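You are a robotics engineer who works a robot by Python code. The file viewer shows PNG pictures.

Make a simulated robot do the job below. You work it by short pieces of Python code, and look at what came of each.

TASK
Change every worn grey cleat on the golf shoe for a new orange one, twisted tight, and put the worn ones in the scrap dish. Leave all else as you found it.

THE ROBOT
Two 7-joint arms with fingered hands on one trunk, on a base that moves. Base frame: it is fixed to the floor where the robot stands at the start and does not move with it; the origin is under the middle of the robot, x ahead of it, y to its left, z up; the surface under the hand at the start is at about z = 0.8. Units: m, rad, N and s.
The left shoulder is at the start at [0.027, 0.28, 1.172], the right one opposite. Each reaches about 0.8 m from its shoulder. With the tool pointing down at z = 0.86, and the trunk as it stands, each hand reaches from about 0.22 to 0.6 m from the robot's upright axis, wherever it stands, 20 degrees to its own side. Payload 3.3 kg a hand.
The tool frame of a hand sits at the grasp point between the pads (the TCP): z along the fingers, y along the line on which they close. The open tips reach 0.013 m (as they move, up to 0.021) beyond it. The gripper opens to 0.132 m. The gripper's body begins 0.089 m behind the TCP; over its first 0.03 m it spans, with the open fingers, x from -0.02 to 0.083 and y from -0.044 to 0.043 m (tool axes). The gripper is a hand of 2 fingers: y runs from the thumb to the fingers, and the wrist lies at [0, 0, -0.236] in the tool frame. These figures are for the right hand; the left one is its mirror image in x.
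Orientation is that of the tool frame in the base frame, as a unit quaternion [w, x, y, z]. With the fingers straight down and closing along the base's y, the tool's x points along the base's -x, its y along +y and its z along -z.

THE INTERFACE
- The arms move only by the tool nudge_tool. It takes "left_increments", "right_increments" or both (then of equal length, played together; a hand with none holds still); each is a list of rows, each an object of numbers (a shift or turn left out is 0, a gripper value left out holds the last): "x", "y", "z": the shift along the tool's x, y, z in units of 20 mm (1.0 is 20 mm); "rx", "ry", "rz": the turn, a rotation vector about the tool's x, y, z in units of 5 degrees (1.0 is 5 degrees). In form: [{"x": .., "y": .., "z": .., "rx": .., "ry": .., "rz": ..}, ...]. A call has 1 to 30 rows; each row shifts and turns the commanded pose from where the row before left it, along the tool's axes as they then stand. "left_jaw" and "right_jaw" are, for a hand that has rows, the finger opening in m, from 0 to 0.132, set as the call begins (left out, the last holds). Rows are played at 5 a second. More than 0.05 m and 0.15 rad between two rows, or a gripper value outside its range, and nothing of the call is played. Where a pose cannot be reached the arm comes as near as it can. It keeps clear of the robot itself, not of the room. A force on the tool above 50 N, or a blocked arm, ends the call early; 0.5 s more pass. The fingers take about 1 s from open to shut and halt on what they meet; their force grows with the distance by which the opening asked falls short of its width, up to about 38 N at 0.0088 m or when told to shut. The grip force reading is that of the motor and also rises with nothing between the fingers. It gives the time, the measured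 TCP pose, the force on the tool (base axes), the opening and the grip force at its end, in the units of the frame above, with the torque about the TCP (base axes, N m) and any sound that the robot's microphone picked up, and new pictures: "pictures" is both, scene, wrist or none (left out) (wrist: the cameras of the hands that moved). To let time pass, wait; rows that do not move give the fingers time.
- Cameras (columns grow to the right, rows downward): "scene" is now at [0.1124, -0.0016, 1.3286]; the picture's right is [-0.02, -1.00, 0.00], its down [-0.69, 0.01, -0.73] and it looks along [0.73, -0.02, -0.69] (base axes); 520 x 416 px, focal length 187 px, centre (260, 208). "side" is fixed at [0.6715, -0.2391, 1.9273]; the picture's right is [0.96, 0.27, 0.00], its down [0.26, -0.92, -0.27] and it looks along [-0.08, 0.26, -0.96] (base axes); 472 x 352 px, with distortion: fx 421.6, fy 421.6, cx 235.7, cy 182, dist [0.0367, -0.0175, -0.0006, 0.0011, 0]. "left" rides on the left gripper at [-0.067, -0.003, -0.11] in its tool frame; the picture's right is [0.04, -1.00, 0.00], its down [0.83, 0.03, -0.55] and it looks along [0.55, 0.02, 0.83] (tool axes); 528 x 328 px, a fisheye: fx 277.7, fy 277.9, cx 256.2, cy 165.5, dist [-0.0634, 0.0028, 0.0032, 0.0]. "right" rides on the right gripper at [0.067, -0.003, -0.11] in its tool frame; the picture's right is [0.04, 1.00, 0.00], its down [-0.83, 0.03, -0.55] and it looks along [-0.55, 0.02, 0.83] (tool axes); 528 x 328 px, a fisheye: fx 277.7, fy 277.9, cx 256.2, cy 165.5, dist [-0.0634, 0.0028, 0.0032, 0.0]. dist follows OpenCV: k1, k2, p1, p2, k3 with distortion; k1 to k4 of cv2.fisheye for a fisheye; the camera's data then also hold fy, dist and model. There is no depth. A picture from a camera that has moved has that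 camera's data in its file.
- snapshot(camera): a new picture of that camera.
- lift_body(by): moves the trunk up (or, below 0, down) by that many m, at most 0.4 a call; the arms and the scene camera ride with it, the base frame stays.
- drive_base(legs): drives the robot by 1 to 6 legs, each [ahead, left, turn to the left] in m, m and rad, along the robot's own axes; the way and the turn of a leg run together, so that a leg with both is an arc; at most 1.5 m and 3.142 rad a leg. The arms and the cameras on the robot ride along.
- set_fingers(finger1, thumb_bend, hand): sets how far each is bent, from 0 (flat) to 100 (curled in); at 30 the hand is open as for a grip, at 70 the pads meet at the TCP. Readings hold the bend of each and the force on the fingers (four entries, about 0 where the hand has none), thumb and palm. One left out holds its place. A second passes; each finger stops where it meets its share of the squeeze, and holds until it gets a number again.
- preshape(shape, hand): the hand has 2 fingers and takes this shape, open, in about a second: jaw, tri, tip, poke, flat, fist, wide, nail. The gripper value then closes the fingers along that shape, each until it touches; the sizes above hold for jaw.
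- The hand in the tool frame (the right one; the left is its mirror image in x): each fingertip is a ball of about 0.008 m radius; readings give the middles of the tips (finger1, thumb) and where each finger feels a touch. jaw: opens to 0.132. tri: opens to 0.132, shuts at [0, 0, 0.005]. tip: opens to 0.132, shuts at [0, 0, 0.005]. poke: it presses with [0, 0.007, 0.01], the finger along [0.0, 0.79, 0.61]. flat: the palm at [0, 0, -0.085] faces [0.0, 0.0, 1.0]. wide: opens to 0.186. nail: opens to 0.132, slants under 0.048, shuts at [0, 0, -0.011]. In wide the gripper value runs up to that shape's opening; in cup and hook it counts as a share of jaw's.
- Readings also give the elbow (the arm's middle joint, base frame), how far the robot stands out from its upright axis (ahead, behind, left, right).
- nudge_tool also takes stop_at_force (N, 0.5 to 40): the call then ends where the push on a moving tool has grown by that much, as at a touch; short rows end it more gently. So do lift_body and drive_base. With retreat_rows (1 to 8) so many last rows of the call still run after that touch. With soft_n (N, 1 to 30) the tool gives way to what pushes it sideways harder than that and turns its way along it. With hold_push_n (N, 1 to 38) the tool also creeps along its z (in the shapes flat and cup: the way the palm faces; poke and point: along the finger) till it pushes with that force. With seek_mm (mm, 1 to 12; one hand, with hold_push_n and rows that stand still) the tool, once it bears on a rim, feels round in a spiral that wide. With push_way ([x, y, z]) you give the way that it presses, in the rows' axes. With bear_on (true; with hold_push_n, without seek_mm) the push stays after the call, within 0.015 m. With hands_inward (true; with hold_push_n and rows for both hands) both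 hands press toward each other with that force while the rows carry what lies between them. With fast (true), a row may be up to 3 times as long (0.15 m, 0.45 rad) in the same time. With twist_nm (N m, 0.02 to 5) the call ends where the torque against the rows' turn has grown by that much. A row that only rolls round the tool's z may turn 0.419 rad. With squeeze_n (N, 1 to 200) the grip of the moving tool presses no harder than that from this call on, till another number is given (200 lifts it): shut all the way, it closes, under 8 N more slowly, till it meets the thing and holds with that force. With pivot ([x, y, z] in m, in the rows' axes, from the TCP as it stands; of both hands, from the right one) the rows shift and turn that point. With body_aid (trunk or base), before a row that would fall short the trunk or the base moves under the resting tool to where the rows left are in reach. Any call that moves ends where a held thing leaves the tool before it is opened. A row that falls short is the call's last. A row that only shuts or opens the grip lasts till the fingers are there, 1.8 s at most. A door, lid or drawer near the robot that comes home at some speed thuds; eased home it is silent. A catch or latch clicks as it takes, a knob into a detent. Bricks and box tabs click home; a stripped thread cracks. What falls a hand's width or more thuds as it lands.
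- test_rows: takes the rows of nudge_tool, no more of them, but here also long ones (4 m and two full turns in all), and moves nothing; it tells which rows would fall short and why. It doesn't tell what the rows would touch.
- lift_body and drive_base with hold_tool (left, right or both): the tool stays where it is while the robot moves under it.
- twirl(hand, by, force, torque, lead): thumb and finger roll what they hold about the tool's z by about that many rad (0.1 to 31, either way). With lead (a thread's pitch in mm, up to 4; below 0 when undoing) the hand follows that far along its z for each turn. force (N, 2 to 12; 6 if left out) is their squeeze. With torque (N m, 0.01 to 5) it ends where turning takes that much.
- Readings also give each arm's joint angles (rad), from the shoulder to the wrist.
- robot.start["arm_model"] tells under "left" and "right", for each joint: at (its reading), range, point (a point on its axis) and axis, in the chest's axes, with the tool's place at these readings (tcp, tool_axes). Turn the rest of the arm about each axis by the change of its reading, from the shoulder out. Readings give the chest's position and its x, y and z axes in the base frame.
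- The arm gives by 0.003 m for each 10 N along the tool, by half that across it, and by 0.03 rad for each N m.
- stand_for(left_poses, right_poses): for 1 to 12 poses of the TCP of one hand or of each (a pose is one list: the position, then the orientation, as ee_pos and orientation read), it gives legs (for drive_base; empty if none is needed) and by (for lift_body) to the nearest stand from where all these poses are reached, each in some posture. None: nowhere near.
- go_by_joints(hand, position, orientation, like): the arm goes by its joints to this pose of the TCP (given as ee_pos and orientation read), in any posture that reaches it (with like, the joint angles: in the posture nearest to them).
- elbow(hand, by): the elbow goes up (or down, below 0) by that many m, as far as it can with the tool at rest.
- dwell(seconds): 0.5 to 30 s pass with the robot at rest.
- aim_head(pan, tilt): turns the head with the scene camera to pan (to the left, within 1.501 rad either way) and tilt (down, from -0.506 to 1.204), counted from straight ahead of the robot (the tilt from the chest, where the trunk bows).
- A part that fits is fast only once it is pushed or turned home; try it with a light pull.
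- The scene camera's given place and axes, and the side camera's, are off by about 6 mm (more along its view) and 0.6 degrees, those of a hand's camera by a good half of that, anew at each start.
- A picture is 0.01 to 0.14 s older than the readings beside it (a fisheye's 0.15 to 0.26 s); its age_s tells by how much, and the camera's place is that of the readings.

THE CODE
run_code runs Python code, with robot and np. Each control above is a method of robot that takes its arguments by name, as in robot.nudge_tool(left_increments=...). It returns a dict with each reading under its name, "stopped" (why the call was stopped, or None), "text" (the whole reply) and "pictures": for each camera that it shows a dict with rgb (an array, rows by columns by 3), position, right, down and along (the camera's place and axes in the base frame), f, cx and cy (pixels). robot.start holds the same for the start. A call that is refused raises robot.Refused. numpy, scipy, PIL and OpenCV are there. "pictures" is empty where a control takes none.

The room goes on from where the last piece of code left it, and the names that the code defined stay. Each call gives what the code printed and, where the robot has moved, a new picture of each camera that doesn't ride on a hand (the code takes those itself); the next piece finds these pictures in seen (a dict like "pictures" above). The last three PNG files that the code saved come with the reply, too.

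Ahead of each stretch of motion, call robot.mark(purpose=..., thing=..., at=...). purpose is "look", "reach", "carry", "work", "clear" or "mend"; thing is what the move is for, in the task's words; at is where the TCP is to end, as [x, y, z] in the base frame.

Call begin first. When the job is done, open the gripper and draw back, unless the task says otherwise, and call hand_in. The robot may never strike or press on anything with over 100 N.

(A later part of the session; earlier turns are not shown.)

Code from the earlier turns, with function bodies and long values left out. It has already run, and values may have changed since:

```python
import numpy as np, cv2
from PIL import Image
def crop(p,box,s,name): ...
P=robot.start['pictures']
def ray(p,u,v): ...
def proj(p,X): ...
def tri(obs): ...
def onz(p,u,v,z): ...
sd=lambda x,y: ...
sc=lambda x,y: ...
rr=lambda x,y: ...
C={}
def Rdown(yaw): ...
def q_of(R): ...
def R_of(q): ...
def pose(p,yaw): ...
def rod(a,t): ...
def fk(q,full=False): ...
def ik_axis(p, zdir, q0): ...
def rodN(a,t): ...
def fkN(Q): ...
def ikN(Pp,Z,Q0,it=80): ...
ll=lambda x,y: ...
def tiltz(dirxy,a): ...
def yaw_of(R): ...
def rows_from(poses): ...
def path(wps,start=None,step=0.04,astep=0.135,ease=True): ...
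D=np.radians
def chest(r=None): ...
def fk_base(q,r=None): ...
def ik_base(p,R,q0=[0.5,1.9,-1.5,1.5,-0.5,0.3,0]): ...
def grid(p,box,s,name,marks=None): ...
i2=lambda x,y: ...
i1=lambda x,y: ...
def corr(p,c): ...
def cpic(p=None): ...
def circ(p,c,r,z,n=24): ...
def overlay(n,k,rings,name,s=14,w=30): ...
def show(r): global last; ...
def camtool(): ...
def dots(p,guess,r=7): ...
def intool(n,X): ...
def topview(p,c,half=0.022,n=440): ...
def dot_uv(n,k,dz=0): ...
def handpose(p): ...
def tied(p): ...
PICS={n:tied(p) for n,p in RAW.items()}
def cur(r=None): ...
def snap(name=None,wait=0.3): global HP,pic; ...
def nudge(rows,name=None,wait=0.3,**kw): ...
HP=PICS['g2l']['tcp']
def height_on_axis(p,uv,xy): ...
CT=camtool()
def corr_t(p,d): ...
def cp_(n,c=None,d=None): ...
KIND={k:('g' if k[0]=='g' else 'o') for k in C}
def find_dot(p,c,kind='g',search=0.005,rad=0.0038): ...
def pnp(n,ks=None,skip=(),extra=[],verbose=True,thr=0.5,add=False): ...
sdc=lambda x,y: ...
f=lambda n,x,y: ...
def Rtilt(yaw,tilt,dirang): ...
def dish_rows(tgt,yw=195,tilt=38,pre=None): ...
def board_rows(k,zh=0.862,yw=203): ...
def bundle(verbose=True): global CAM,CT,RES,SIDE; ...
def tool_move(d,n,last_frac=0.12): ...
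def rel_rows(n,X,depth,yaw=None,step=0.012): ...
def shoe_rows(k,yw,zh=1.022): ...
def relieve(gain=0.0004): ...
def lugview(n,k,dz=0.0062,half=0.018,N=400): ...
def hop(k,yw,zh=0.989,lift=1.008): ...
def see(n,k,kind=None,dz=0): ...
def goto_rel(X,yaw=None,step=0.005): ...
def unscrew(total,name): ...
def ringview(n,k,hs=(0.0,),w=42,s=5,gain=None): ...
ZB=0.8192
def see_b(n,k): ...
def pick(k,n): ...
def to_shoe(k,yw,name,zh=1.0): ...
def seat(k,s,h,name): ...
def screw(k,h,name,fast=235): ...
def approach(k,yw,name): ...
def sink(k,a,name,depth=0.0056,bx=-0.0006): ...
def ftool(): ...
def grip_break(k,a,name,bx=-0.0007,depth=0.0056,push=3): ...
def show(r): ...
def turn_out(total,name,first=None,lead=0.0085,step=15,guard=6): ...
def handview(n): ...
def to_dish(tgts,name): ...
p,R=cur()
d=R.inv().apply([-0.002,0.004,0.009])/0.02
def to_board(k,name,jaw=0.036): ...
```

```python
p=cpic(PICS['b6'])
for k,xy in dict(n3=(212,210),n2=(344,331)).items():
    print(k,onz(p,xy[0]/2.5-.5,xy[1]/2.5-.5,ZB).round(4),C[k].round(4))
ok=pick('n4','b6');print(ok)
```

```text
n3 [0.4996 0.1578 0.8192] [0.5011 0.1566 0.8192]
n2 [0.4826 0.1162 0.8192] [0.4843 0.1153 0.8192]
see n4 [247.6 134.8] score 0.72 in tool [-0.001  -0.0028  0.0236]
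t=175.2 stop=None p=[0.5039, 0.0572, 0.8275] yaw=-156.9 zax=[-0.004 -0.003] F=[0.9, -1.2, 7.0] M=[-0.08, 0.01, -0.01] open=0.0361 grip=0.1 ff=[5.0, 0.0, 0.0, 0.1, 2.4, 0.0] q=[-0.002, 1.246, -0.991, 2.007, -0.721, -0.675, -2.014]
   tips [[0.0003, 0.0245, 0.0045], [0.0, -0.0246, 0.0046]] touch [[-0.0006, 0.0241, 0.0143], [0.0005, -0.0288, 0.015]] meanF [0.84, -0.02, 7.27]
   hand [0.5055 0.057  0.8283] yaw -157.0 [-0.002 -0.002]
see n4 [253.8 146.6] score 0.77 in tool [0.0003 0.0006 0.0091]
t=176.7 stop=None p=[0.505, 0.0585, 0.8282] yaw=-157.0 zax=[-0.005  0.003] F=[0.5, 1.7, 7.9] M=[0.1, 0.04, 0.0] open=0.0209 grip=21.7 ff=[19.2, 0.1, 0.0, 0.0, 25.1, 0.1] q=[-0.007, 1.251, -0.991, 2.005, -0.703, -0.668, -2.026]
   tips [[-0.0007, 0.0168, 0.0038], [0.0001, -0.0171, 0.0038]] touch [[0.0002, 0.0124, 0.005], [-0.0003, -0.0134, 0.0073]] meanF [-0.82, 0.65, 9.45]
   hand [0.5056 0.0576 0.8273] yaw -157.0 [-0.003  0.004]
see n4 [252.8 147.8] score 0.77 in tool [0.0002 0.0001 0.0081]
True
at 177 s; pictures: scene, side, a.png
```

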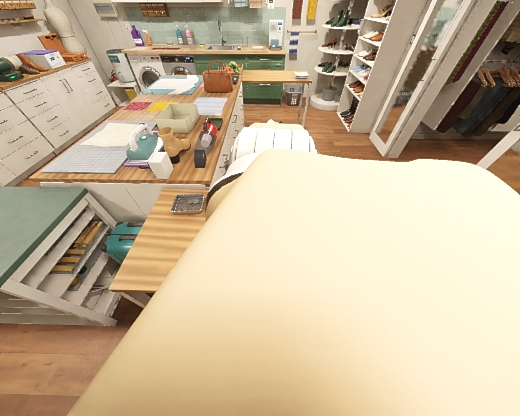

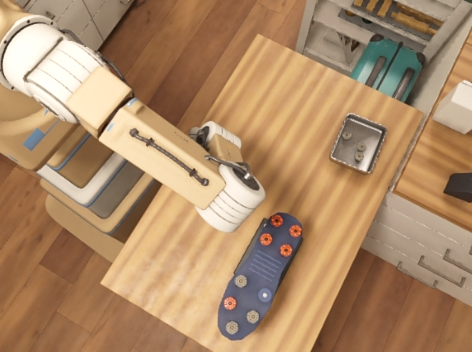

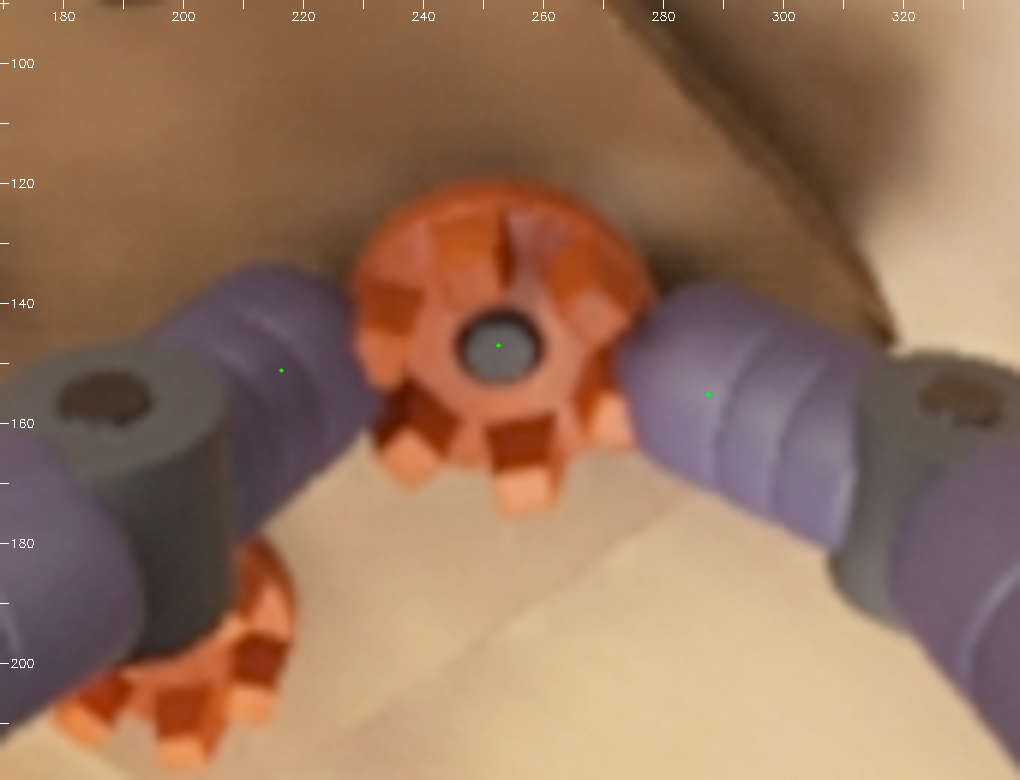

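```python
import re,ast
KIND['n4']=None
def cmd_pose():
    p,R=cur();t=robot.test_rows(right_increments=[{}])['text'];tips=np.array(ast.literal_eval(t[t.find('[['):t.find(']]')+2]))
    return tips.mean(0)-R.apply(np.mean(last['right_fingertips'],0)),R
def to_shoe(k,yws,name,zh=0.999):
    p,R=cmd_pose();c=C[k];y0=np.degrees(yaw_of(R))%360
    v=np.array([0.645,0.0]);dv=(c[:2]-v)/np.linalg.norm(c[:2]-v)
    first=[dict(z=-0.3),dict(z=-0.7)];st=(p+[0,0,0.02],R)
    for yw in yws:
        w=[(p+[0.004,-0.002,0.055],R),([max(p[0]+0.04,0.565),p[1]-0.025,0.95],Rdown(D(y0+(yw-y0)*0.3))),([v[0],v[1],1.022],Rdown(D(y0+(yw-y0)*0.6))),(np.r_[c[:2]-dv*0.012,1.02],Rdown(D(yw))),(np.r_[c[:2],zh],Rdown(D(yw)))]
        rows=first+path(w,start=st);t=robot.test_rows(right_increments=rows)['text']
        if 'every row' in t: break
        print(yw,t)
    else: return False
    robot.mark(purpose='carry',thing='new orange cleat to the empty socket',at=[float(c[0]),float(c[1]),0.988])
    nudge(rows+[{},{},{}],name=name)
    pnp(name,skip=[k]);s=intool(name,np.r_[c[:2],0.9715])
    uv,sc_=find_dot(CT|{'rgb':pic['rgb']},np.array([0,0,0.0088]),'o');h=onz(CT,*uv,0.0088)
    print('socket in tool',s.round(4),'held',uv.round(1),h.round(4),last["right joints allow a turn about the tool's z of"])
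    grid(pic,(170,70,340,200),6,'a.png',np.vstack([circ(cp_(name),c,0.015,0.9715),circ(cp_(name),c,0.015,0.9662)]))
    return s,h
res=to_shoe('g4',[212,200],'s7')
```

```text
t=180.4 stop=None p=[0.7266, -0.2047, 1.0023] yaw=-148.1 zax=[ 0.007 -0.004] F=[-0.3, 0.2, 0.6] M=[-0.01, 0.0, -0.01] open=0.0203 grip=22.3 ff=[19.4, 0.0, 0.1, 0.0, 19.5, 0.1] q=[0.321, 2.046, -1.925, 1.567, 0.0, 0.442, -2.623]
   tips [[0.0004, 0.0184, 0.0039], [-0.0002, -0.0164, 0.0037]] touch [[0.0, 0.0128, 0.0041], [-0.0006, -0.0105, 0.0053]] meanF [0.24, -0.44, -0.23]
   hand [ 0.7266 -0.2049  1.0025] yaw -148.1 [ 0.008 -0.008]
pnp [ 1.1  1.4 -0.2 -2.1 -0.4  3.6] {'g2': ([0.4, -1.6], 0.55), 'o2': ([-2.4, 0.1], 0.74), 'g5': ([-0.2, 0.3], 0.91), 'g6': ([0.7, 0.1], 0.92)}
socket in tool [-0.0003 -0.0027  0.0312] held [253.4 145.9] [0.0008 0.0004 0.0088] [6.283, -0.698]
at 180 s; pictures: scene, side, a.png
```

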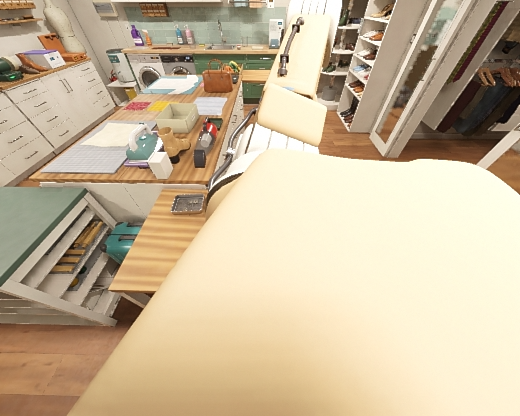

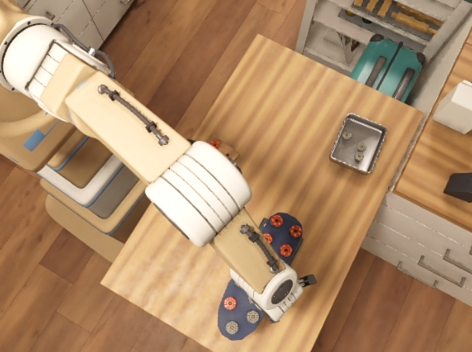

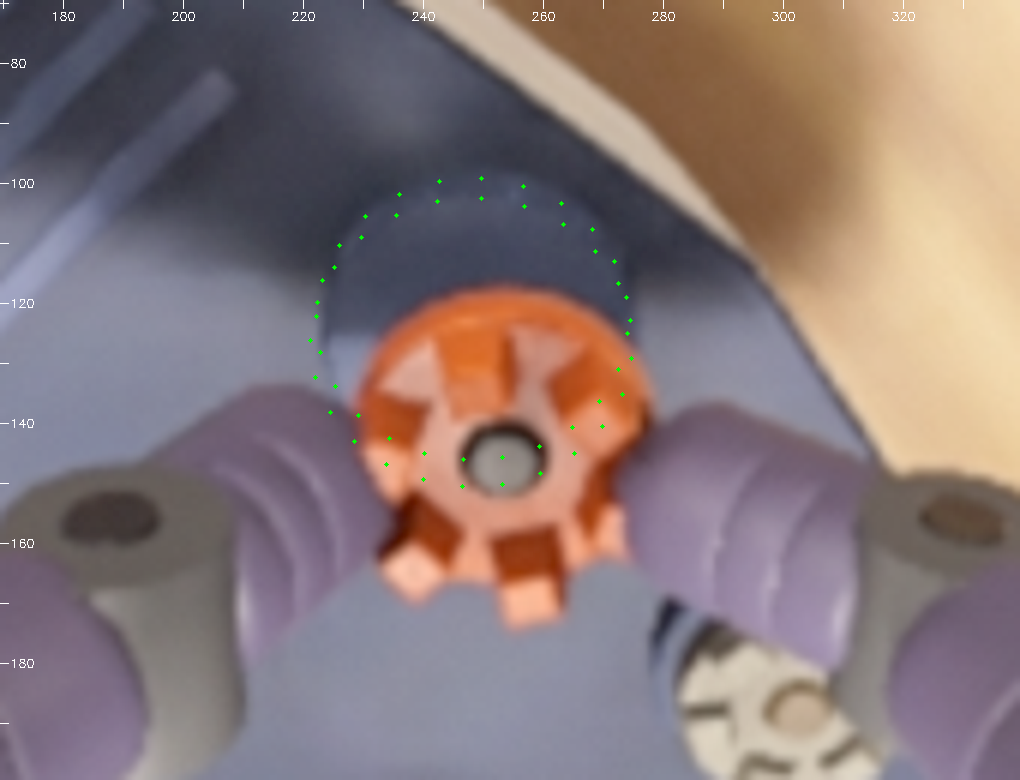

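```python
def seat(k,name,h,corr_t_=(0,0)):
    t,R=cp_(name)['tcp'];Ru=Rdown(yaw_of(R));tgt=np.r_[C[k][:2],0.994]-Ru.apply([h[0]-corr_t_[0],h[1]-corr_t_[1],0])
    rows=path([(tgt,Ru)],start=(t,R),step=0.005,ease=False)+[dict(z=0.2)]*3
    nudge(rows,name=name+'a',stop_at_force=3,wait=0)
    return last['stopped'] is not None and HP[0][2]<0.9905
def screw(k,h,name,fast=240,step=13.5):
    robot.mark(purpose='work',thing='new orange cleat: screw it in tight',at=[float(C[k][0]),float(C[k][1]),0.984])
    pv=[float(h[0]),float(h[1]),0];n=int(round((fast-10)/step))
    nudge([relieve(0.0003)]+[dict(rz=2)]+[dict(rz=(fast-10)/n/5)]*n,name=name+'b',hold_push_n=3,twist_nm=0.2,pivot=pv,wait=0)
    if last['stopped']: return
    room=np.degrees(last["right joints allow a turn about the tool's z of"][0])-3
    n=int(min(room,66)/6);r0=relieve();print('room',room,r0)
    nudge([dict(rz=1,**r0)]+[dict(rz=1.2)]*(n-1),name=name+'c',hold_push_n=4,twist_nm=0.3,pivot=pv,right_jaw=0.0,squeeze_n=200,wait=0)
h=np.array([0.0002,0.0004,0.0088])
if seat('g4','s7',h,(0.0002,0.0004)):
    screw('g4',h,'s7')
    Image.fromarray(np.hstack([handview(n) for n in ('s7a','s7b','s7c') if n in PICS])).save('a.png')
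```

```text
t=182.0 stop=stopped in row 5 (right hand): the force on the tool changed by as much as was asked; the commanded pose now lies on the row's line, as far along as the tool got p=[0.725, -0.2023, 0.9873] yaw=-148.1 zax=[-0.001  0.004] F=[-0.5, 0.1, 0.4] M=[-0.03, -0.04, 0.03] open=0.0204 grip=21.6 ff=[19.6, 0.0, 0.0, 0.1, 20.1, 0.0] q=[0.339, 2.0, -1.955, 1.538, 0.021, 0.438, -2.611]
   tips [[0.0004, 0.0184, 0.0039], [-0.0002, -0.0164, 0.0037]] touch [[-0.0003, 0.0123, 0.0048], [0.0, -0.0106, 0.0053]] meanF None
   !! stopped in row 5 (right hand) the force on the tool changed by as much as was asked; the commanded pose now lies on the row's line, as far along as the tool got
   hand [ 0.7268 -0.2028  0.9892] yaw -148.1 [-0.     0.002]
t=186.3 stop=None p=[0.7252, -0.2041, 0.9856] yaw=-28.5 zax=[-0.001  0.002] F=[5.0, -2.2, 1.4] M=[0.01, -0.06, 0.02] open=0.0199 grip=21.7 ff=[20.6, 0.0, 0.0, 0.0, 20.6, 0.0] q=[1.227, 2.164, -1.99, 1.442, -0.881, 0.274, 1.066]
   tips [[0.0004, 0.0184, 0.0039], [-0.0002, -0.0164, 0.0037]] touch [[0.0001, 0.0131, 0.0047], [-0.0002, -0.0107, 0.0049]] meanF None
   hand [ 0.7255 -0.204   0.985 ] yaw -28.4 [-0.001  0.001]
room 127.0041237151838 {'x': -0.10888473057522169, 'y': 0.008949655152578973}
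t=188.4 stop=stopped in row 7 (right hand): the torque grew by the amount asked; the commanded pose is now the measured one p=[0.726, -0.2043, 0.9853] yaw=-63.9 zax=[-0.011  0.002] F=[-0.6, -1.0, 2.3] M=[-0.03, -0.03, 0.37] open=0.0206 grip=38.0 ff=[37.4, 0.0, 0.1, 0.0, 38.3, 0.0] q=[1.354, 2.175, -1.981, 1.389, -1.012, 0.229, 1.599]
   tips [[-0.0004, 0.0169, 0.0029], [-0.0002, -0.0164, 0.0037]] touch [[-0.0003, 0.0132, 0.0052], [-0.0007, -0.0108, 0.0035]] meanF None
   !! stopped in row 7 (right hand) the torque grew by the amount asked; the commanded pose is now the measured one
   hand [ 0.7256 -0.204   0.985 ] yaw -63.9 [-0.009  0.003]
at 188 s; pictures: scene, side, a.png
```

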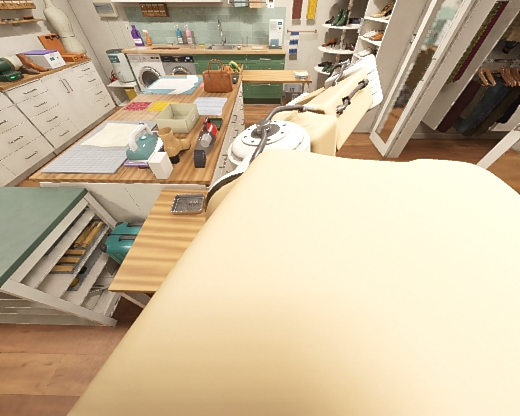

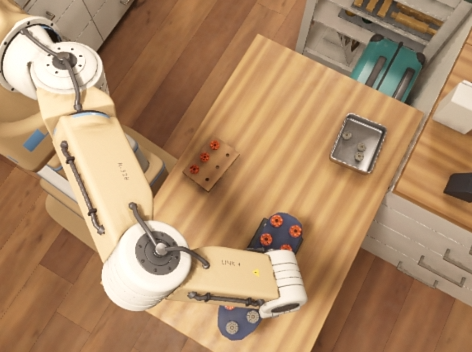

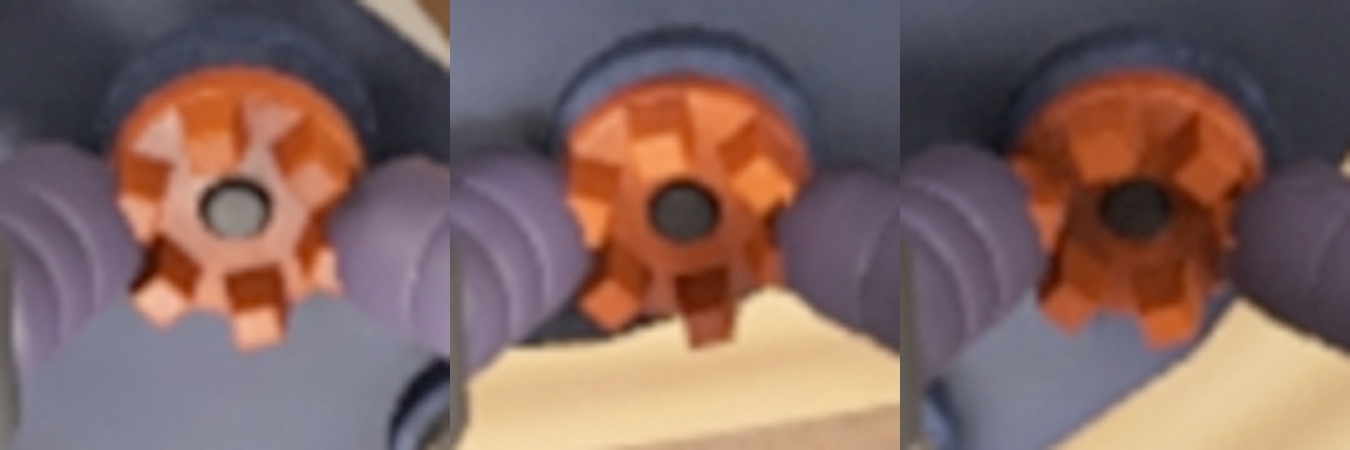

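```python
KIND['g4']='o'
uv,s=find_dot(cp_('s7c'),C['g4'],'o');pnp('s7c',skip=['g4'],verbose=False);print(np.round(height_on_axis(cp_('s7c'),uv,C['g4'][:2]),4))
def hop(k,yw,zh=0.989,lift=1.008):
    p,R=cmd_pose();c=C[k]
    y0=np.degrees(yaw_of(R));y0=y0 if y0<90 else y0-360
    a=np.r_[p[:2]+(c[:2]-p[:2])*0.06,lift-0.006];m=np.r_[(p[:2]+c[:2])/2,lift+0.002];b=np.r_[c[:2]-(c[:2]-p[:2])*0.06,lift-0.004]
    return path([(a,Rdown(D(y0))),(m,Rdown(D((y0+yw)/2))),(b,Rdown(D(yw))),(np.r_[c[:2],zh],Rdown(D(yw)))],start=(p,R),step=0.022)
def sink(k,a,name,depth=0.0060,bx=-0.0004):
    d=np.array([a[0]-bx,a[1]-0.0003,a[2]-depth])
    nudge(tool_move(d,2)+[{},{}],name=name)
    a=see(name,k)
    grid(pic,(170,90,340,220),6,'a.png',proj(CT,[[0,0,0.0056]]+last['right_fingertips']))
    return a
a=approach('g5',-78,'g5a')
if a is not None and np.abs(a[:2]).max()<0.005: a=sink('g5',a,'g5b')
```

```text
[9.754e-01 1.000e-04]
t=189.5 stop=None p=[0.7264, -0.2042, 0.9849] yaw=-64.2 zax=[-0.008  0.005] F=[0.9, -0.5, 0.2] M=[-0.02, 0.03, -0.01] open=0.039 grip=0.1 ff=[0.1, 0.0, 0.0, 0.1, 0.1, 0.0] q=[1.356, 2.176, -1.981, 1.391, -1.012, 0.227, 1.606]
   tips [[0.0003, 0.027, 0.0049], [-0.0002, -0.0265, 0.0038]] touch None meanF [-0.24, -0.32, 1.56]
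   hand [ 0.7273 -0.2032  0.986 ] yaw -64.1 [-0.01   0.002]
t=191.3 stop=None p=[0.7137, -0.2563, 0.9876] yaw=-78.2 zax=[-0.004 -0.005] F=[-0.2, -0.3, -0.7] M=[0.01, -0.03, -0.03] open=0.0388 grip=0.0 ff=[0.0, 0.1, 0.0, 0.0, 0.1, 0.0] q=[1.395, 2.253, -2.026, 1.293, -1.021, 0.26, 1.688]
   tips [[0.0003, 0.027, 0.0049], [-0.0002, -0.0265, 0.0038]] touch None meanF [0.01, 0.08, -0.05]
   hand [ 0.7147 -0.2568  0.9871] yaw -78.3 [-0.003 -0.003]
see g5 [250.4 141.8] score 0.96 dot in tool [ 0.0008 -0.0012  0.0128] by pnp [ 0.001  -0.0011  0.0128] DP [  1.9  -0.1  -1.4   0.6   0.5 -17.3]
t=192.2 stop=None p=[0.7131, -0.2541, 0.9806] yaw=-78.2 zax=[-0.004 -0.005] F=[0.5, 1.0, -0.3] M=[-0.01, 0.0, 0.03] open=0.0388 grip=0.1 ff=[0.1, 0.0, 0.1, 0.1, 0.1, 0.1] q=[1.417, 2.253, -2.053, 1.299, -1.009, 0.246, 1.693]
   tips [[0.0003, 0.027, 0.0049], [-0.0002, -0.0265, 0.0038]] touch None meanF [0.0, 0.06, -0.15]
   hand [ 0.7124 -0.254   0.9806] yaw -78.3 [-0.002 -0.003]
see g5 [252.2 152.3] score 0.96 dot in tool [-0.0011 -0.0001  0.0059] by pnp [-0.0007  0.      0.0059] DP [ 0.3  0.4 -1.   0.5  0.4 -7.7]
at 192 s; pictures: scene, side, a.png
```

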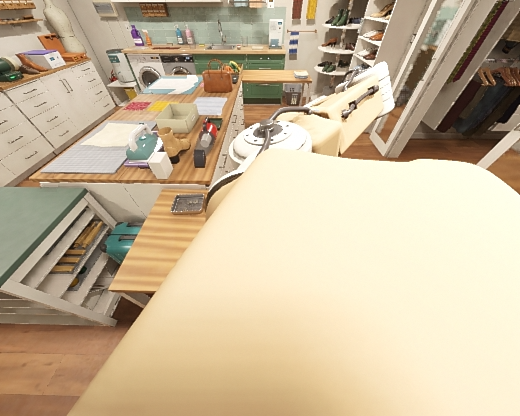

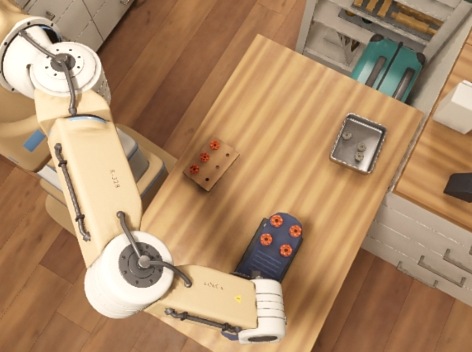

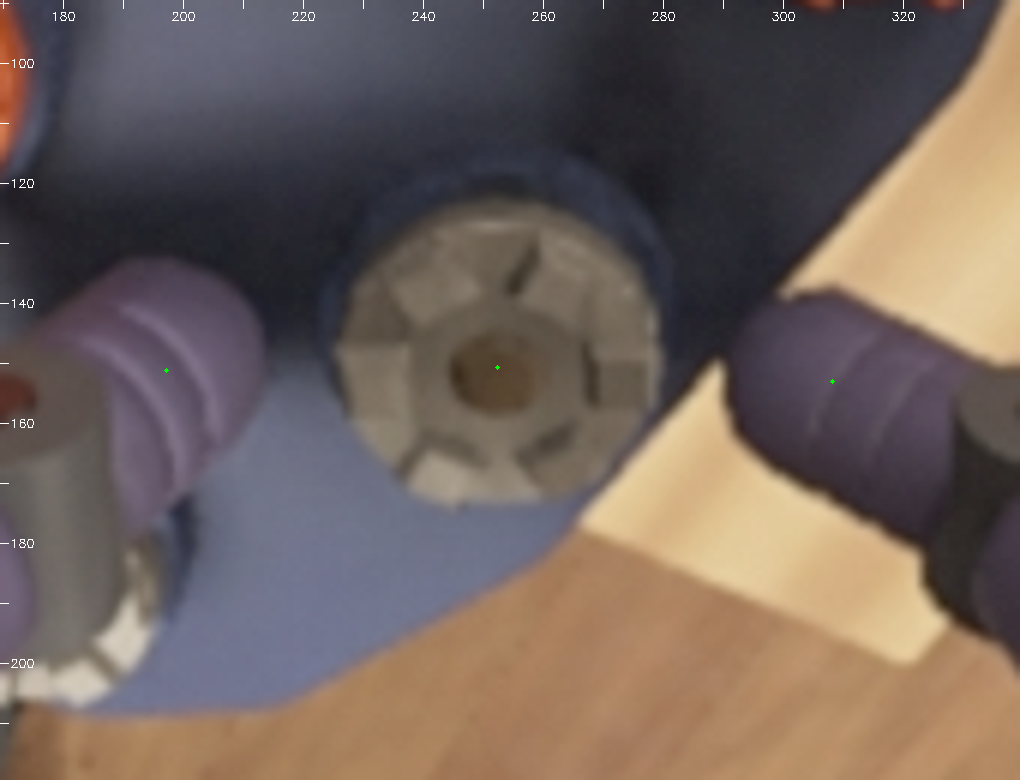

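```python
def grip_break(k,a,name,bx=-0.0009,dz=-0.0005):
    nudge([dict(x=(a[0]-bx)/0.02,y=(a[1]-0.0002)/0.02,z=dz/0.02)]+[{}]*5,name=name+'c',right_jaw=0.0,squeeze_n=200,wait=0)
    print('ftool',ftool().round(1));see(name+'c',k)
    if last['right_grip_force']<30: return None
    robot.mark(purpose='work',thing='worn grey cleat: twist it loose',at=[float(C[k][0]),float(C[k][1]),0.982])
    nudge([dict(rz=-0.6,z=0.03),dict(rz=-0.9),dict(rz=-0.9)],name=name+'d',wait=0)
    nudge([dict(z=-0.03),{},{}],name=name+'e',right_jaw=0.0,squeeze_n=11)
    print('ftool',ftool().round(1));a=see(name+'e',k)
    Image.fromarray(np.hstack([lugview(n,k,0.001) for n in (name+'b',name+'e')])).save('b.png')
    Image.fromarray(np.hstack([handview(name+x) for x in 'cde'])).save('a.png')
    return a
a=grip_break('g5',a,'g5')
```

```text
t=194.4 stop=None p=[0.7128, -0.2545, 0.9808] yaw=-78.2 zax=[-0.003 -0.003] F=[1.5, -1.4, 0.4] M=[-0.06, -0.05, 0.03] open=0.0213 grip=17.2 ff=[17.2, 0.1, 0.0, 0.0, 16.0, 0.1] q=[1.415, 2.257, -2.049, 1.304, -1.009, 0.244, 1.695]
   tips [[0.0001, 0.0184, 0.005], [0.0002, -0.0171, 0.0045]] touch [[0.0005, 0.0136, 0.0057], [0.0009, -0.0123, 0.004]] meanF [0.72, -1.49, -0.28]
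   hand [ 0.7122 -0.2545  0.9807] yaw -78.3 [-0.002 -0.003]
ftool [-1.6  0.4  0.3]
see g5 [253.8 151. ] score 0.95 dot in tool [-0.0003  0.0006  0.0058] by pnp [0.0001 0.0009 0.0058] DP [ 0.1 -0.1 -0.8  0.5  0.4 -8.5]
at 194 s; pictures: scene, side
```

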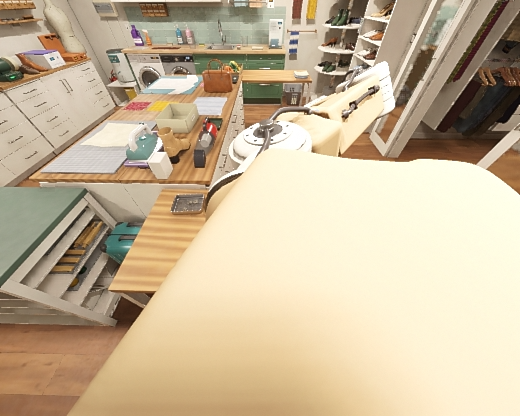

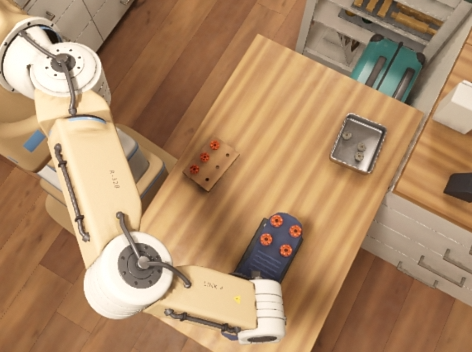

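```python
nudge([dict(z=-0.025,x=0.02),{},{}],name='g5c',right_jaw=0.0,squeeze_n=200,wait=0)
def crack(k,name):
    robot.mark(purpose='work',thing='worn grey cleat: twist it loose',at=[float(C[k][0]),float(C[k][1]),0.982])
    nudge([dict(rz=-0.6,z=0.03),dict(rz=-0.9),dict(rz=-0.9)],name=name+'d',wait=0)
    nudge([dict(z=-0.03),{},{}],name=name+'e',right_jaw=0.0,squeeze_n=11)
    print('ftool',ftool().round(1));a=see(name+'e',k)
    Image.fromarray(np.hstack([lugview(n,k,0.001) for n in (name+'b',name+'e')])).save('b.png')
    Image.fromarray(np.hstack([handview(name+x) for x in 'cde'])).save('a.png')
    return a
if last['right_grip_force']>24: a=crack('g5','g5')
```

```text
t=195.2 stop=None p=[0.7116, -0.2544, 0.9794] yaw=-78.2 zax=[-0.002 -0.006] F=[0.7, -2.8, -0.8] M=[0.04, -0.1, 0.06] open=0.0214 grip=38.2 ff=[34.5, 0.1, 0.1, 0.1, 33.5, 0.1] q=[1.415, 2.26, -2.049, 1.309, -1.009, 0.241, 1.696]
   tips [[-0.0001, 0.0176, 0.004], [-0.0003, -0.016, 0.003]] touch [[0.0011, 0.0144, 0.0047], [0.0006, -0.0105, 0.0034]] meanF [1.13, -3.05, -0.1]
   hand [ 0.7128 -0.2552  0.98  ] yaw -78.3 [ 0.001 -0.005]
t=196.2 stop=None p=[0.7113, -0.2558, 0.981] yaw=-66.7 zax=[ 0.002 -0.004] F=[2.1, -7.2, -0.3] M=[-0.02, -0.06, -0.3] open=0.0213 grip=37.6 ff=[36.6, 0.0, 0.0, 0.1, 32.1, 0.1] q=[1.372, 2.251, -2.066, 1.326, -0.953, 0.262, 1.525]
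   tips [[-0.0001, 0.0176, 0.004], [-0.0003, -0.016, 0.003]] touch [[0.0006, 0.0139, 0.0049], [0.0008, -0.011, 0.0028]] meanF None
   hand [ 0.7127 -0.2555  0.9802] yaw -66.7 [ 0.003 -0.007]
t=197.2 stop=None p=[0.7121, -0.2544, 0.9801] yaw=-66.4 zax=[ 0.002 -0.004] F=[4.0, -5.0, 0.1] M=[-0.03, -0.02, -0.12] open=0.021 grip=11.7 ff=[15.1, 0.0, 0.0, 0.1, 11.4, 0.1] q=[1.368, 2.255, -2.061, 1.333, -0.955, 0.262, 1.525]
   tips [[0.0002, 0.0186, 0.006], [-0.0002, -0.0176, 0.0036]] touch [[0.0008, 0.0145, 0.0053], [0.0005, -0.0117, 0.0036]] meanF [3.8, -5.4, -0.15]
   hand [ 0.7118 -0.255   0.9803] yaw -66.4 [ 0.005 -0.005]
ftool [-6.5  1.3  0.2]
see g5 [254.4 149.8] score 0.95 dot in tool [0.0004 0.0009 0.0059] by pnp [0.0007 0.0011 0.0059] DP [-0.4  0.2 -1.3  0.1  0.6 -6.1]
at 197 s; pictures: scene, side, b.png, a.png
```

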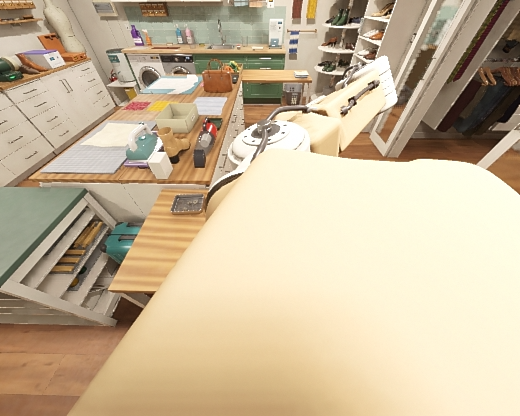

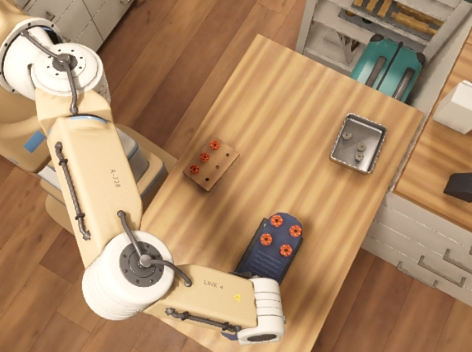

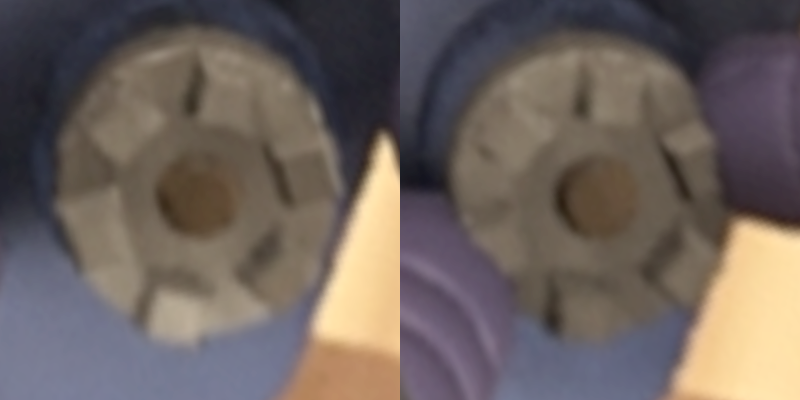

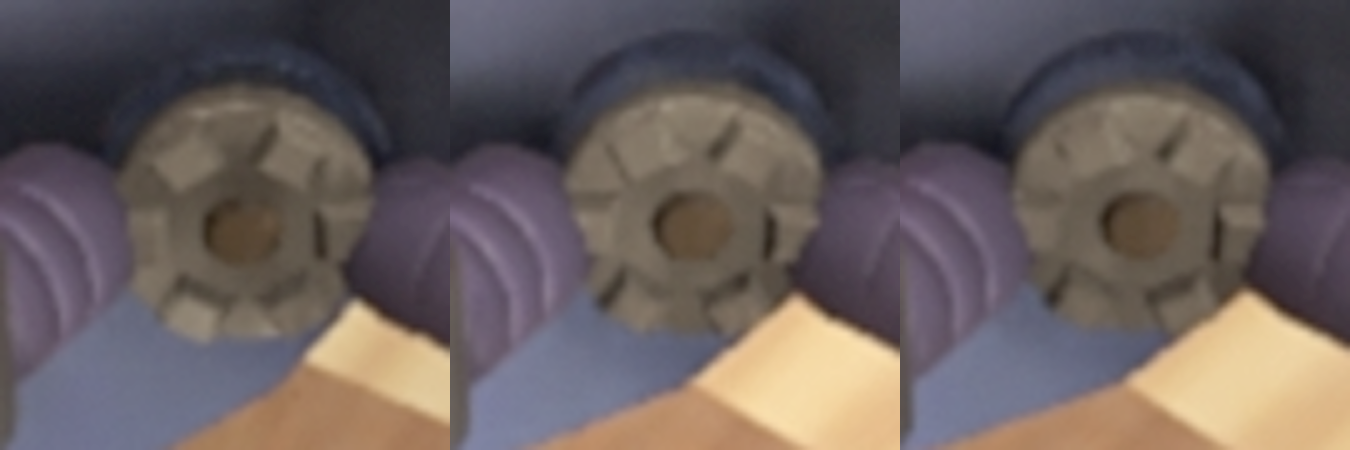

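```python
import inspect
print(last['text'])
snap('g5s',0)
a=see('g5s','g5')
print([k for k in PICS if k.startswith('g5') or '5' in k][-20:])
print(list(PICS)[-12:])
grid(pic,(170,90,340,220),6,'a.png',proj(CT,[[0,0,0.0056]]+last['right_fingertips']))
Image.fromarray(pic['rgb']).resize((1056,656)).save('b.png')
print(cur()[0],cmd_pose()[0])
```

```text
time_s: 197.2
left_ee_pos: [0.0164, 0.5334, 1.3638]
left_orientation: [-0.001, -0.579, 0.815, 0.0]
left_force: [-0.6, 0.0, -0.6]
left_mean force: [-0.25, 0.09, -0.08]
left_moment: [-0.01, 0.02, 0.0]
left_opening: 0.1319
left_grip_force: 0.1
left_shape: jaw
left_bend: [30.0, 30.0]
left_finger forces: [0.1, 0.0, 0.0, 0.1, 0.0, 0.0]
left_fingertips: [[0.0001, 0.0728, 0.0049], [0.0001, -0.0754, 0.0055]]
left_joint angles: [2.555, -0.035, -2.58, 1.072, -1.473, 1.297, -2.541]
left_elbow: [-0.092, 0.3402, 1.6002]
right_ee_pos: [0.7121, -0.2544, 0.9801]
right_orientation: [0.002, 0.548, 0.837, -0.001]
right_force: [4.0, -5.0, 0.1]
right_mean force: [3.8, -5.4, -0.15]
right_moment: [-0.03, -0.02, -0.12]
right_opening: 0.021
right_grip_force: 11.7
right_shape: jaw
right_bend: [64.0, 64.0]
right_finger forces: [15.1, 0.0, 0.0, 0.1, 11.4, 0.1]
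right_fingertips: [[0.0002, 0.0186, 0.006], [-0.0002, -0.0176, 0.0036]]
right_touch: [[0.0008, 0.0145, 0.0053], [0.0005, -0.0117, 0.0036]]
right_joint angles: [1.368, 2.255, -2.061, 1.333, -0.955, 0.262, 1.525]
right_elbow: [0.5281, -0.2395, 1.3888]
right joints allow a turn about the tool's z of: [1.745, -5.585]
trunk travel left (down, up): [-0.651, 0.11]
robot x, y, heading: [0.0845, 0.07, 1.229]
stands out: [0.509, 0.287, 0.335, 0.75]
chest position: [0.088, 0.0673, 1.3691]
chest axes: [[0.3306, 0.9438, -0.0025], [-0.9438, 0.3306, 0.0035], [0.0041, 0.0012, 1.0]]
head pan, tilt: [-1.449, 0.85]
   hand [ 0.7118 -0.255   0.9803] yaw -66.4 [ 0.005 -0.005]
see g5 [254.4 149.8] score 0.95 dot in tool [0.0004 0.0009 0.0059] by pnp [0.0007 0.0011 0.0059] DP [-0.4  0.2 -1.3  0.1  0.6 -6.1]
['s5', 'b5d', 'b5', 'b5a', 'b5b', 'g5a', 'g5b', 'g5c', 'g5d', 'g5e', 'g5s']
['b6a', 'b6b', 's7', 's7a', 's7b', 's7c', 'g5a', 'g5b', 'g5c', 'g5d', 'g5e', 'g5s']
[ 0.71178988 -0.25499094  0.98026261] [ 0.71101889 -0.25317437  0.98129876]
at 197 s; pictures: scene, side, a.png, b.png
```

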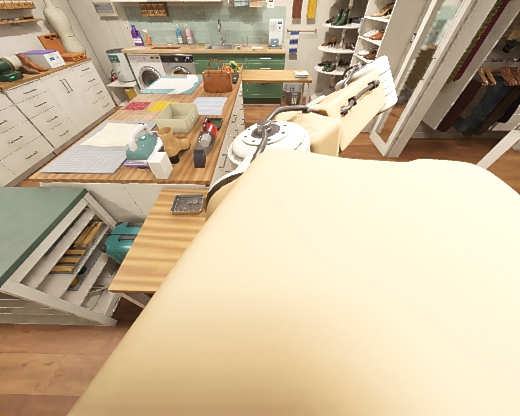

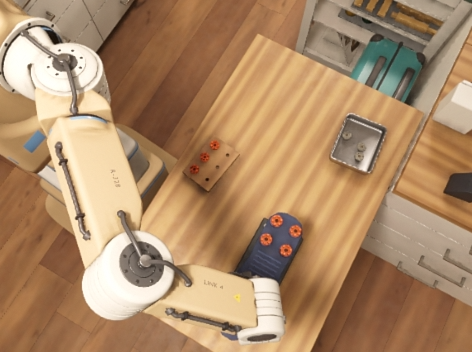

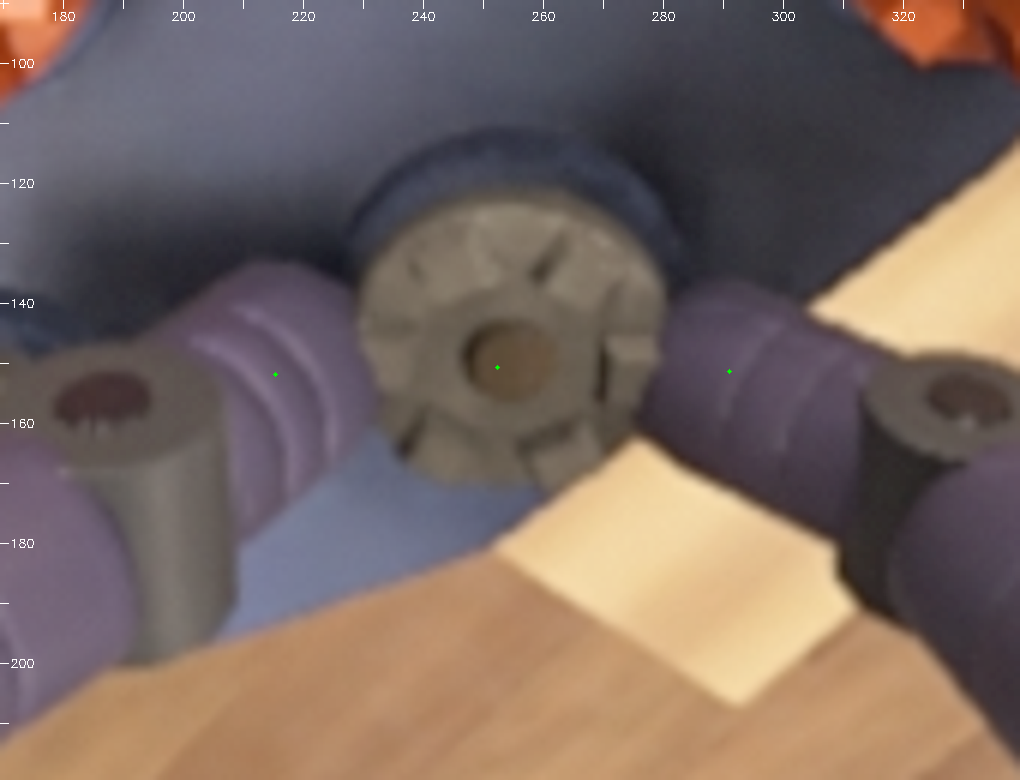

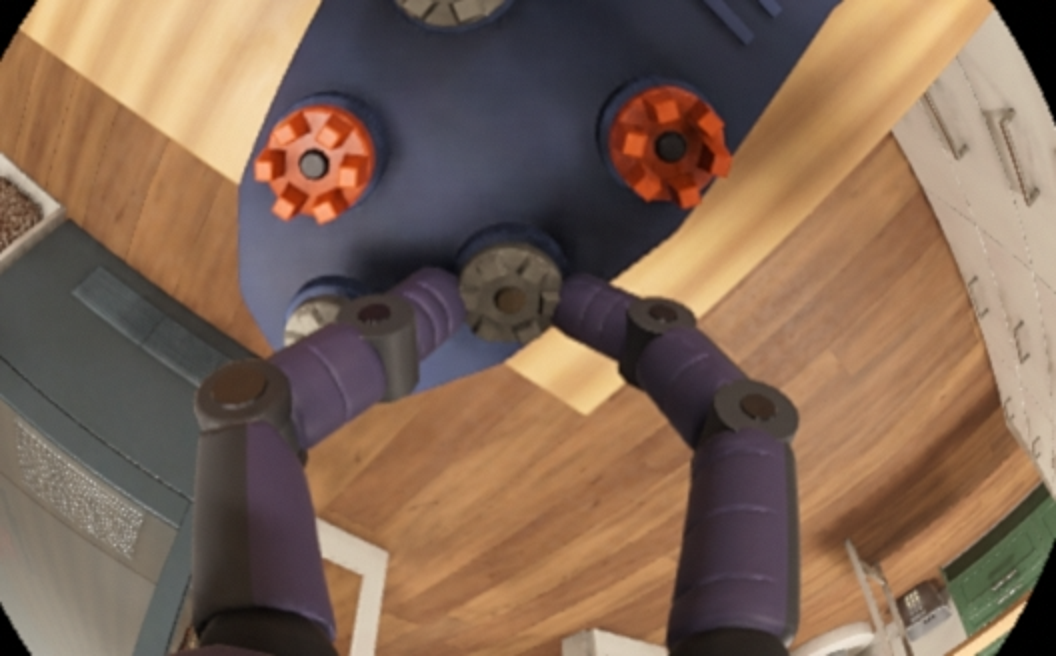

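```python
robot.mark(purpose='work',thing='worn grey cleat: twist it loose',at=[float(C['g5'][0]),float(C['g5'][1]),0.982])
nudge([relieve(0.00022),{},{}],name='g5f',right_jaw=0.0,squeeze_n=200,wait=0)
print('ftool',ftool().round(1))
if last['right_grip_force']>30:
    nudge([dict(rz=-0.7,z=-0.01),dict(rz=-0.9),dict(rz=-0.9)],name='g5g',wait=0)
    print('ftool',ftool().round(1))
    nudge([{},{},{}],name='g5h',right_jaw=0.0,squeeze_n=11)
    print('ftool',ftool().round(1));a=see('g5h','g5')
    Image.fromarray(np.hstack([lugview(n,'g5',0.001) for n in ('g5b','g5s','g5h')])).save('b.png')
    Image.fromarray(np.hstack([handview(n) for n in ('g5s','g5g','g5h')])).save('a.png')
```

```text
t=198.0 stop=None p=[0.7126, -0.2561, 0.9815] yaw=-66.3 zax=[ 0.004 -0.005] F=[3.0, -3.4, 0.0] M=[0.02, -0.07, -0.09] open=0.021 grip=37.6 ff=[34.6, 0.0, 0.0, 0.0, 32.3, 0.0] q=[1.37, 2.251, -2.066, 1.325, -0.951, 0.267, 1.518]
   tips [[0.0002, 0.0176, 0.0049], [0.0001, -0.0162, 0.0029]] touch [[0.001, 0.0139, 0.0045], [0.0011, -0.0117, 0.0039]] meanF [2.26, -4.29, 0.3]
   hand [ 0.7132 -0.2559  0.9801] yaw -66.3 [ 0.002 -0.004]
ftool [-4.8  0.3 -0.3]
t=199.1 stop=None p=[0.713, -0.2575, 0.9803] yaw=-54.5 zax=[ 0.011 -0.001] F=[3.1, -6.2, -1.3] M=[0.05, -0.27, -0.26] open=0.0205 grip=37.8 ff=[32.9, 0.1, 0.1, 0.0, 31.1, 0.0] q=[1.328, 2.243, -2.084, 1.339, -0.894, 0.291, 1.346]
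   tips [[0.0002, 0.0176, 0.0049], [-0.0001, -0.015, 0.0031]] touch [[0.0031, 0.0156, 0.0099], [0.0007, -0.0096, 0.0032]] meanF None
   hand [ 0.7135 -0.257   0.9796] yaw -54.5 [ 0.009 -0.004]
ftool [-6.8 -1.1  1.4]
t=200.2 stop=None p=[0.7133, -0.2572, 0.981] yaw=-54.0 zax=[ 0.005 -0.003] F=[2.8, -5.7, 0.8] M=[-0.03, -0.13, -0.16] open=0.0195 grip=11.8 ff=[11.3, 0.0, 0.1, 0.0, 10.5, 0.0] q=[1.325, 2.239, -2.084, 1.335, -0.895, 0.297, 1.339]
   tips [[0.0002, 0.0176, 0.0049], [0.0008, -0.0174, 0.0041]] touch [[0.0022, 0.0157, 0.0135], [0.0006, -0.0109, 0.0043]] meanF [3.39, -6.53, -0.15]
   hand [ 0.7136 -0.2559  0.9807] yaw -54.0 [ 0.007 -0.002]
ftool [-7.3 -1.1  0.2]
see g5 [255.1 146.7] score 0.95 dot in tool [0.0022 0.0012 0.0057] by pnp [0.0025 0.0011 0.0057] DP [-0.6 -0.7 -0.7 -0.2  0.5 -4.3]
at 200 s; pictures: scene, side, b.png, a.png
```

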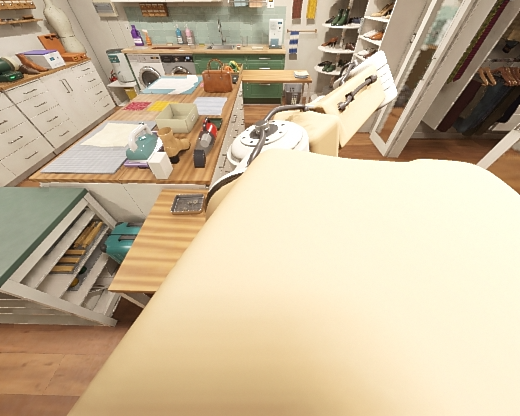

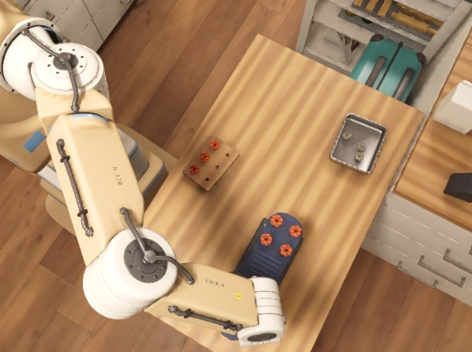

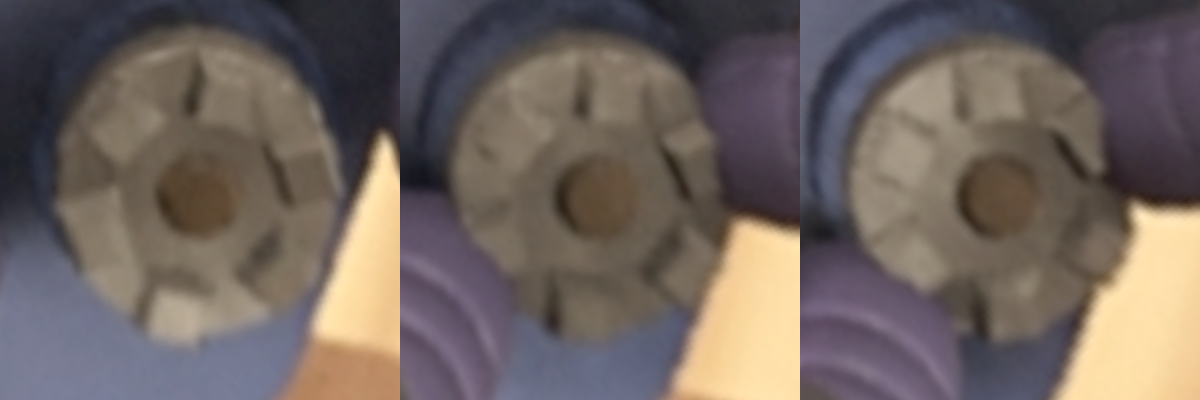

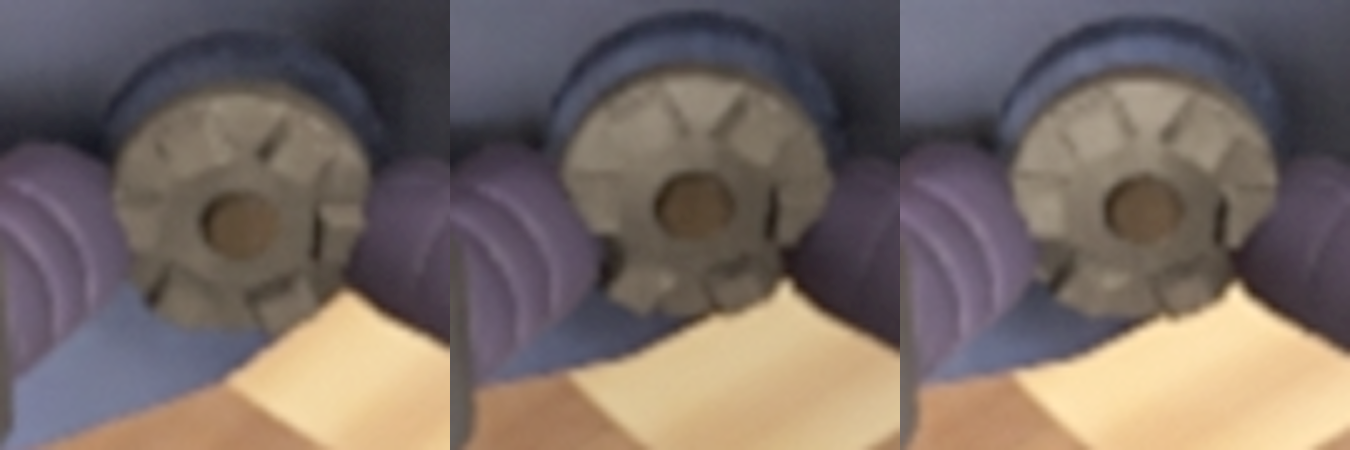

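```python
print(cmd_pose()[0],cur()[0])
robot.mark(purpose='work',thing='worn grey cleat: unscrew it',at=[float(C['g5'][0]),float(C['g5'][1]),0.983])
turn_out(40,'g5i',step=8,guard=8)
snap('g5j',0.3);a=see('g5j','g5')
Image.fromarray(np.hstack([lugview(n,'g5',0.001) for n in ('g5b','g5h','g5j')])).save('b.png')
Image.fromarray(np.hstack([handview(n) for n in ('g5s','g5h','g5j')])).save('a.png')
```

```text
[ 0.7121827  -0.25495244  0.98100243] [ 0.71356    -0.25594361  0.98070414]
t=201.7 stop=None p=[0.7136, -0.2536, 0.9818] yaw=-13.9 zax=[0.004 0.002] F=[7.7, 0.2, 1.9] M=[0.11, -0.1, -0.12] open=0.0195 grip=10.9 ff=[12.8, 0.0, 0.1, 0.1, 9.6, 0.0] q=[1.166, 2.196, -2.136, 1.375, -0.7, 0.38, 0.764]
   tips [[0.0001, 0.017, 0.0053], [0.0005, -0.0165, 0.0041]] touch [[0.0023, 0.0157, 0.011], [0.0012, -0.0106, 0.0052]] meanF None
   hand [ 0.715  -0.2555  0.9825] yaw -13.9 [0.004 0.   ]
ftool [-7.4  2.  -1.9]
dot [253.9 146.7] 0.98
   hand [ 0.715  -0.2555  0.9825] yaw -13.9 [0.004 0.   ]
see g5 [253.7 146.6] score 0.98 dot in tool [0.0014 0.0005 0.0072] by pnp [0.0017 0.0002 0.0072] DP [ 0.6  0.5 -0.3  0.6  1.3 13. ]
at 202 s; pictures: scene, side, b.png, a.png
```

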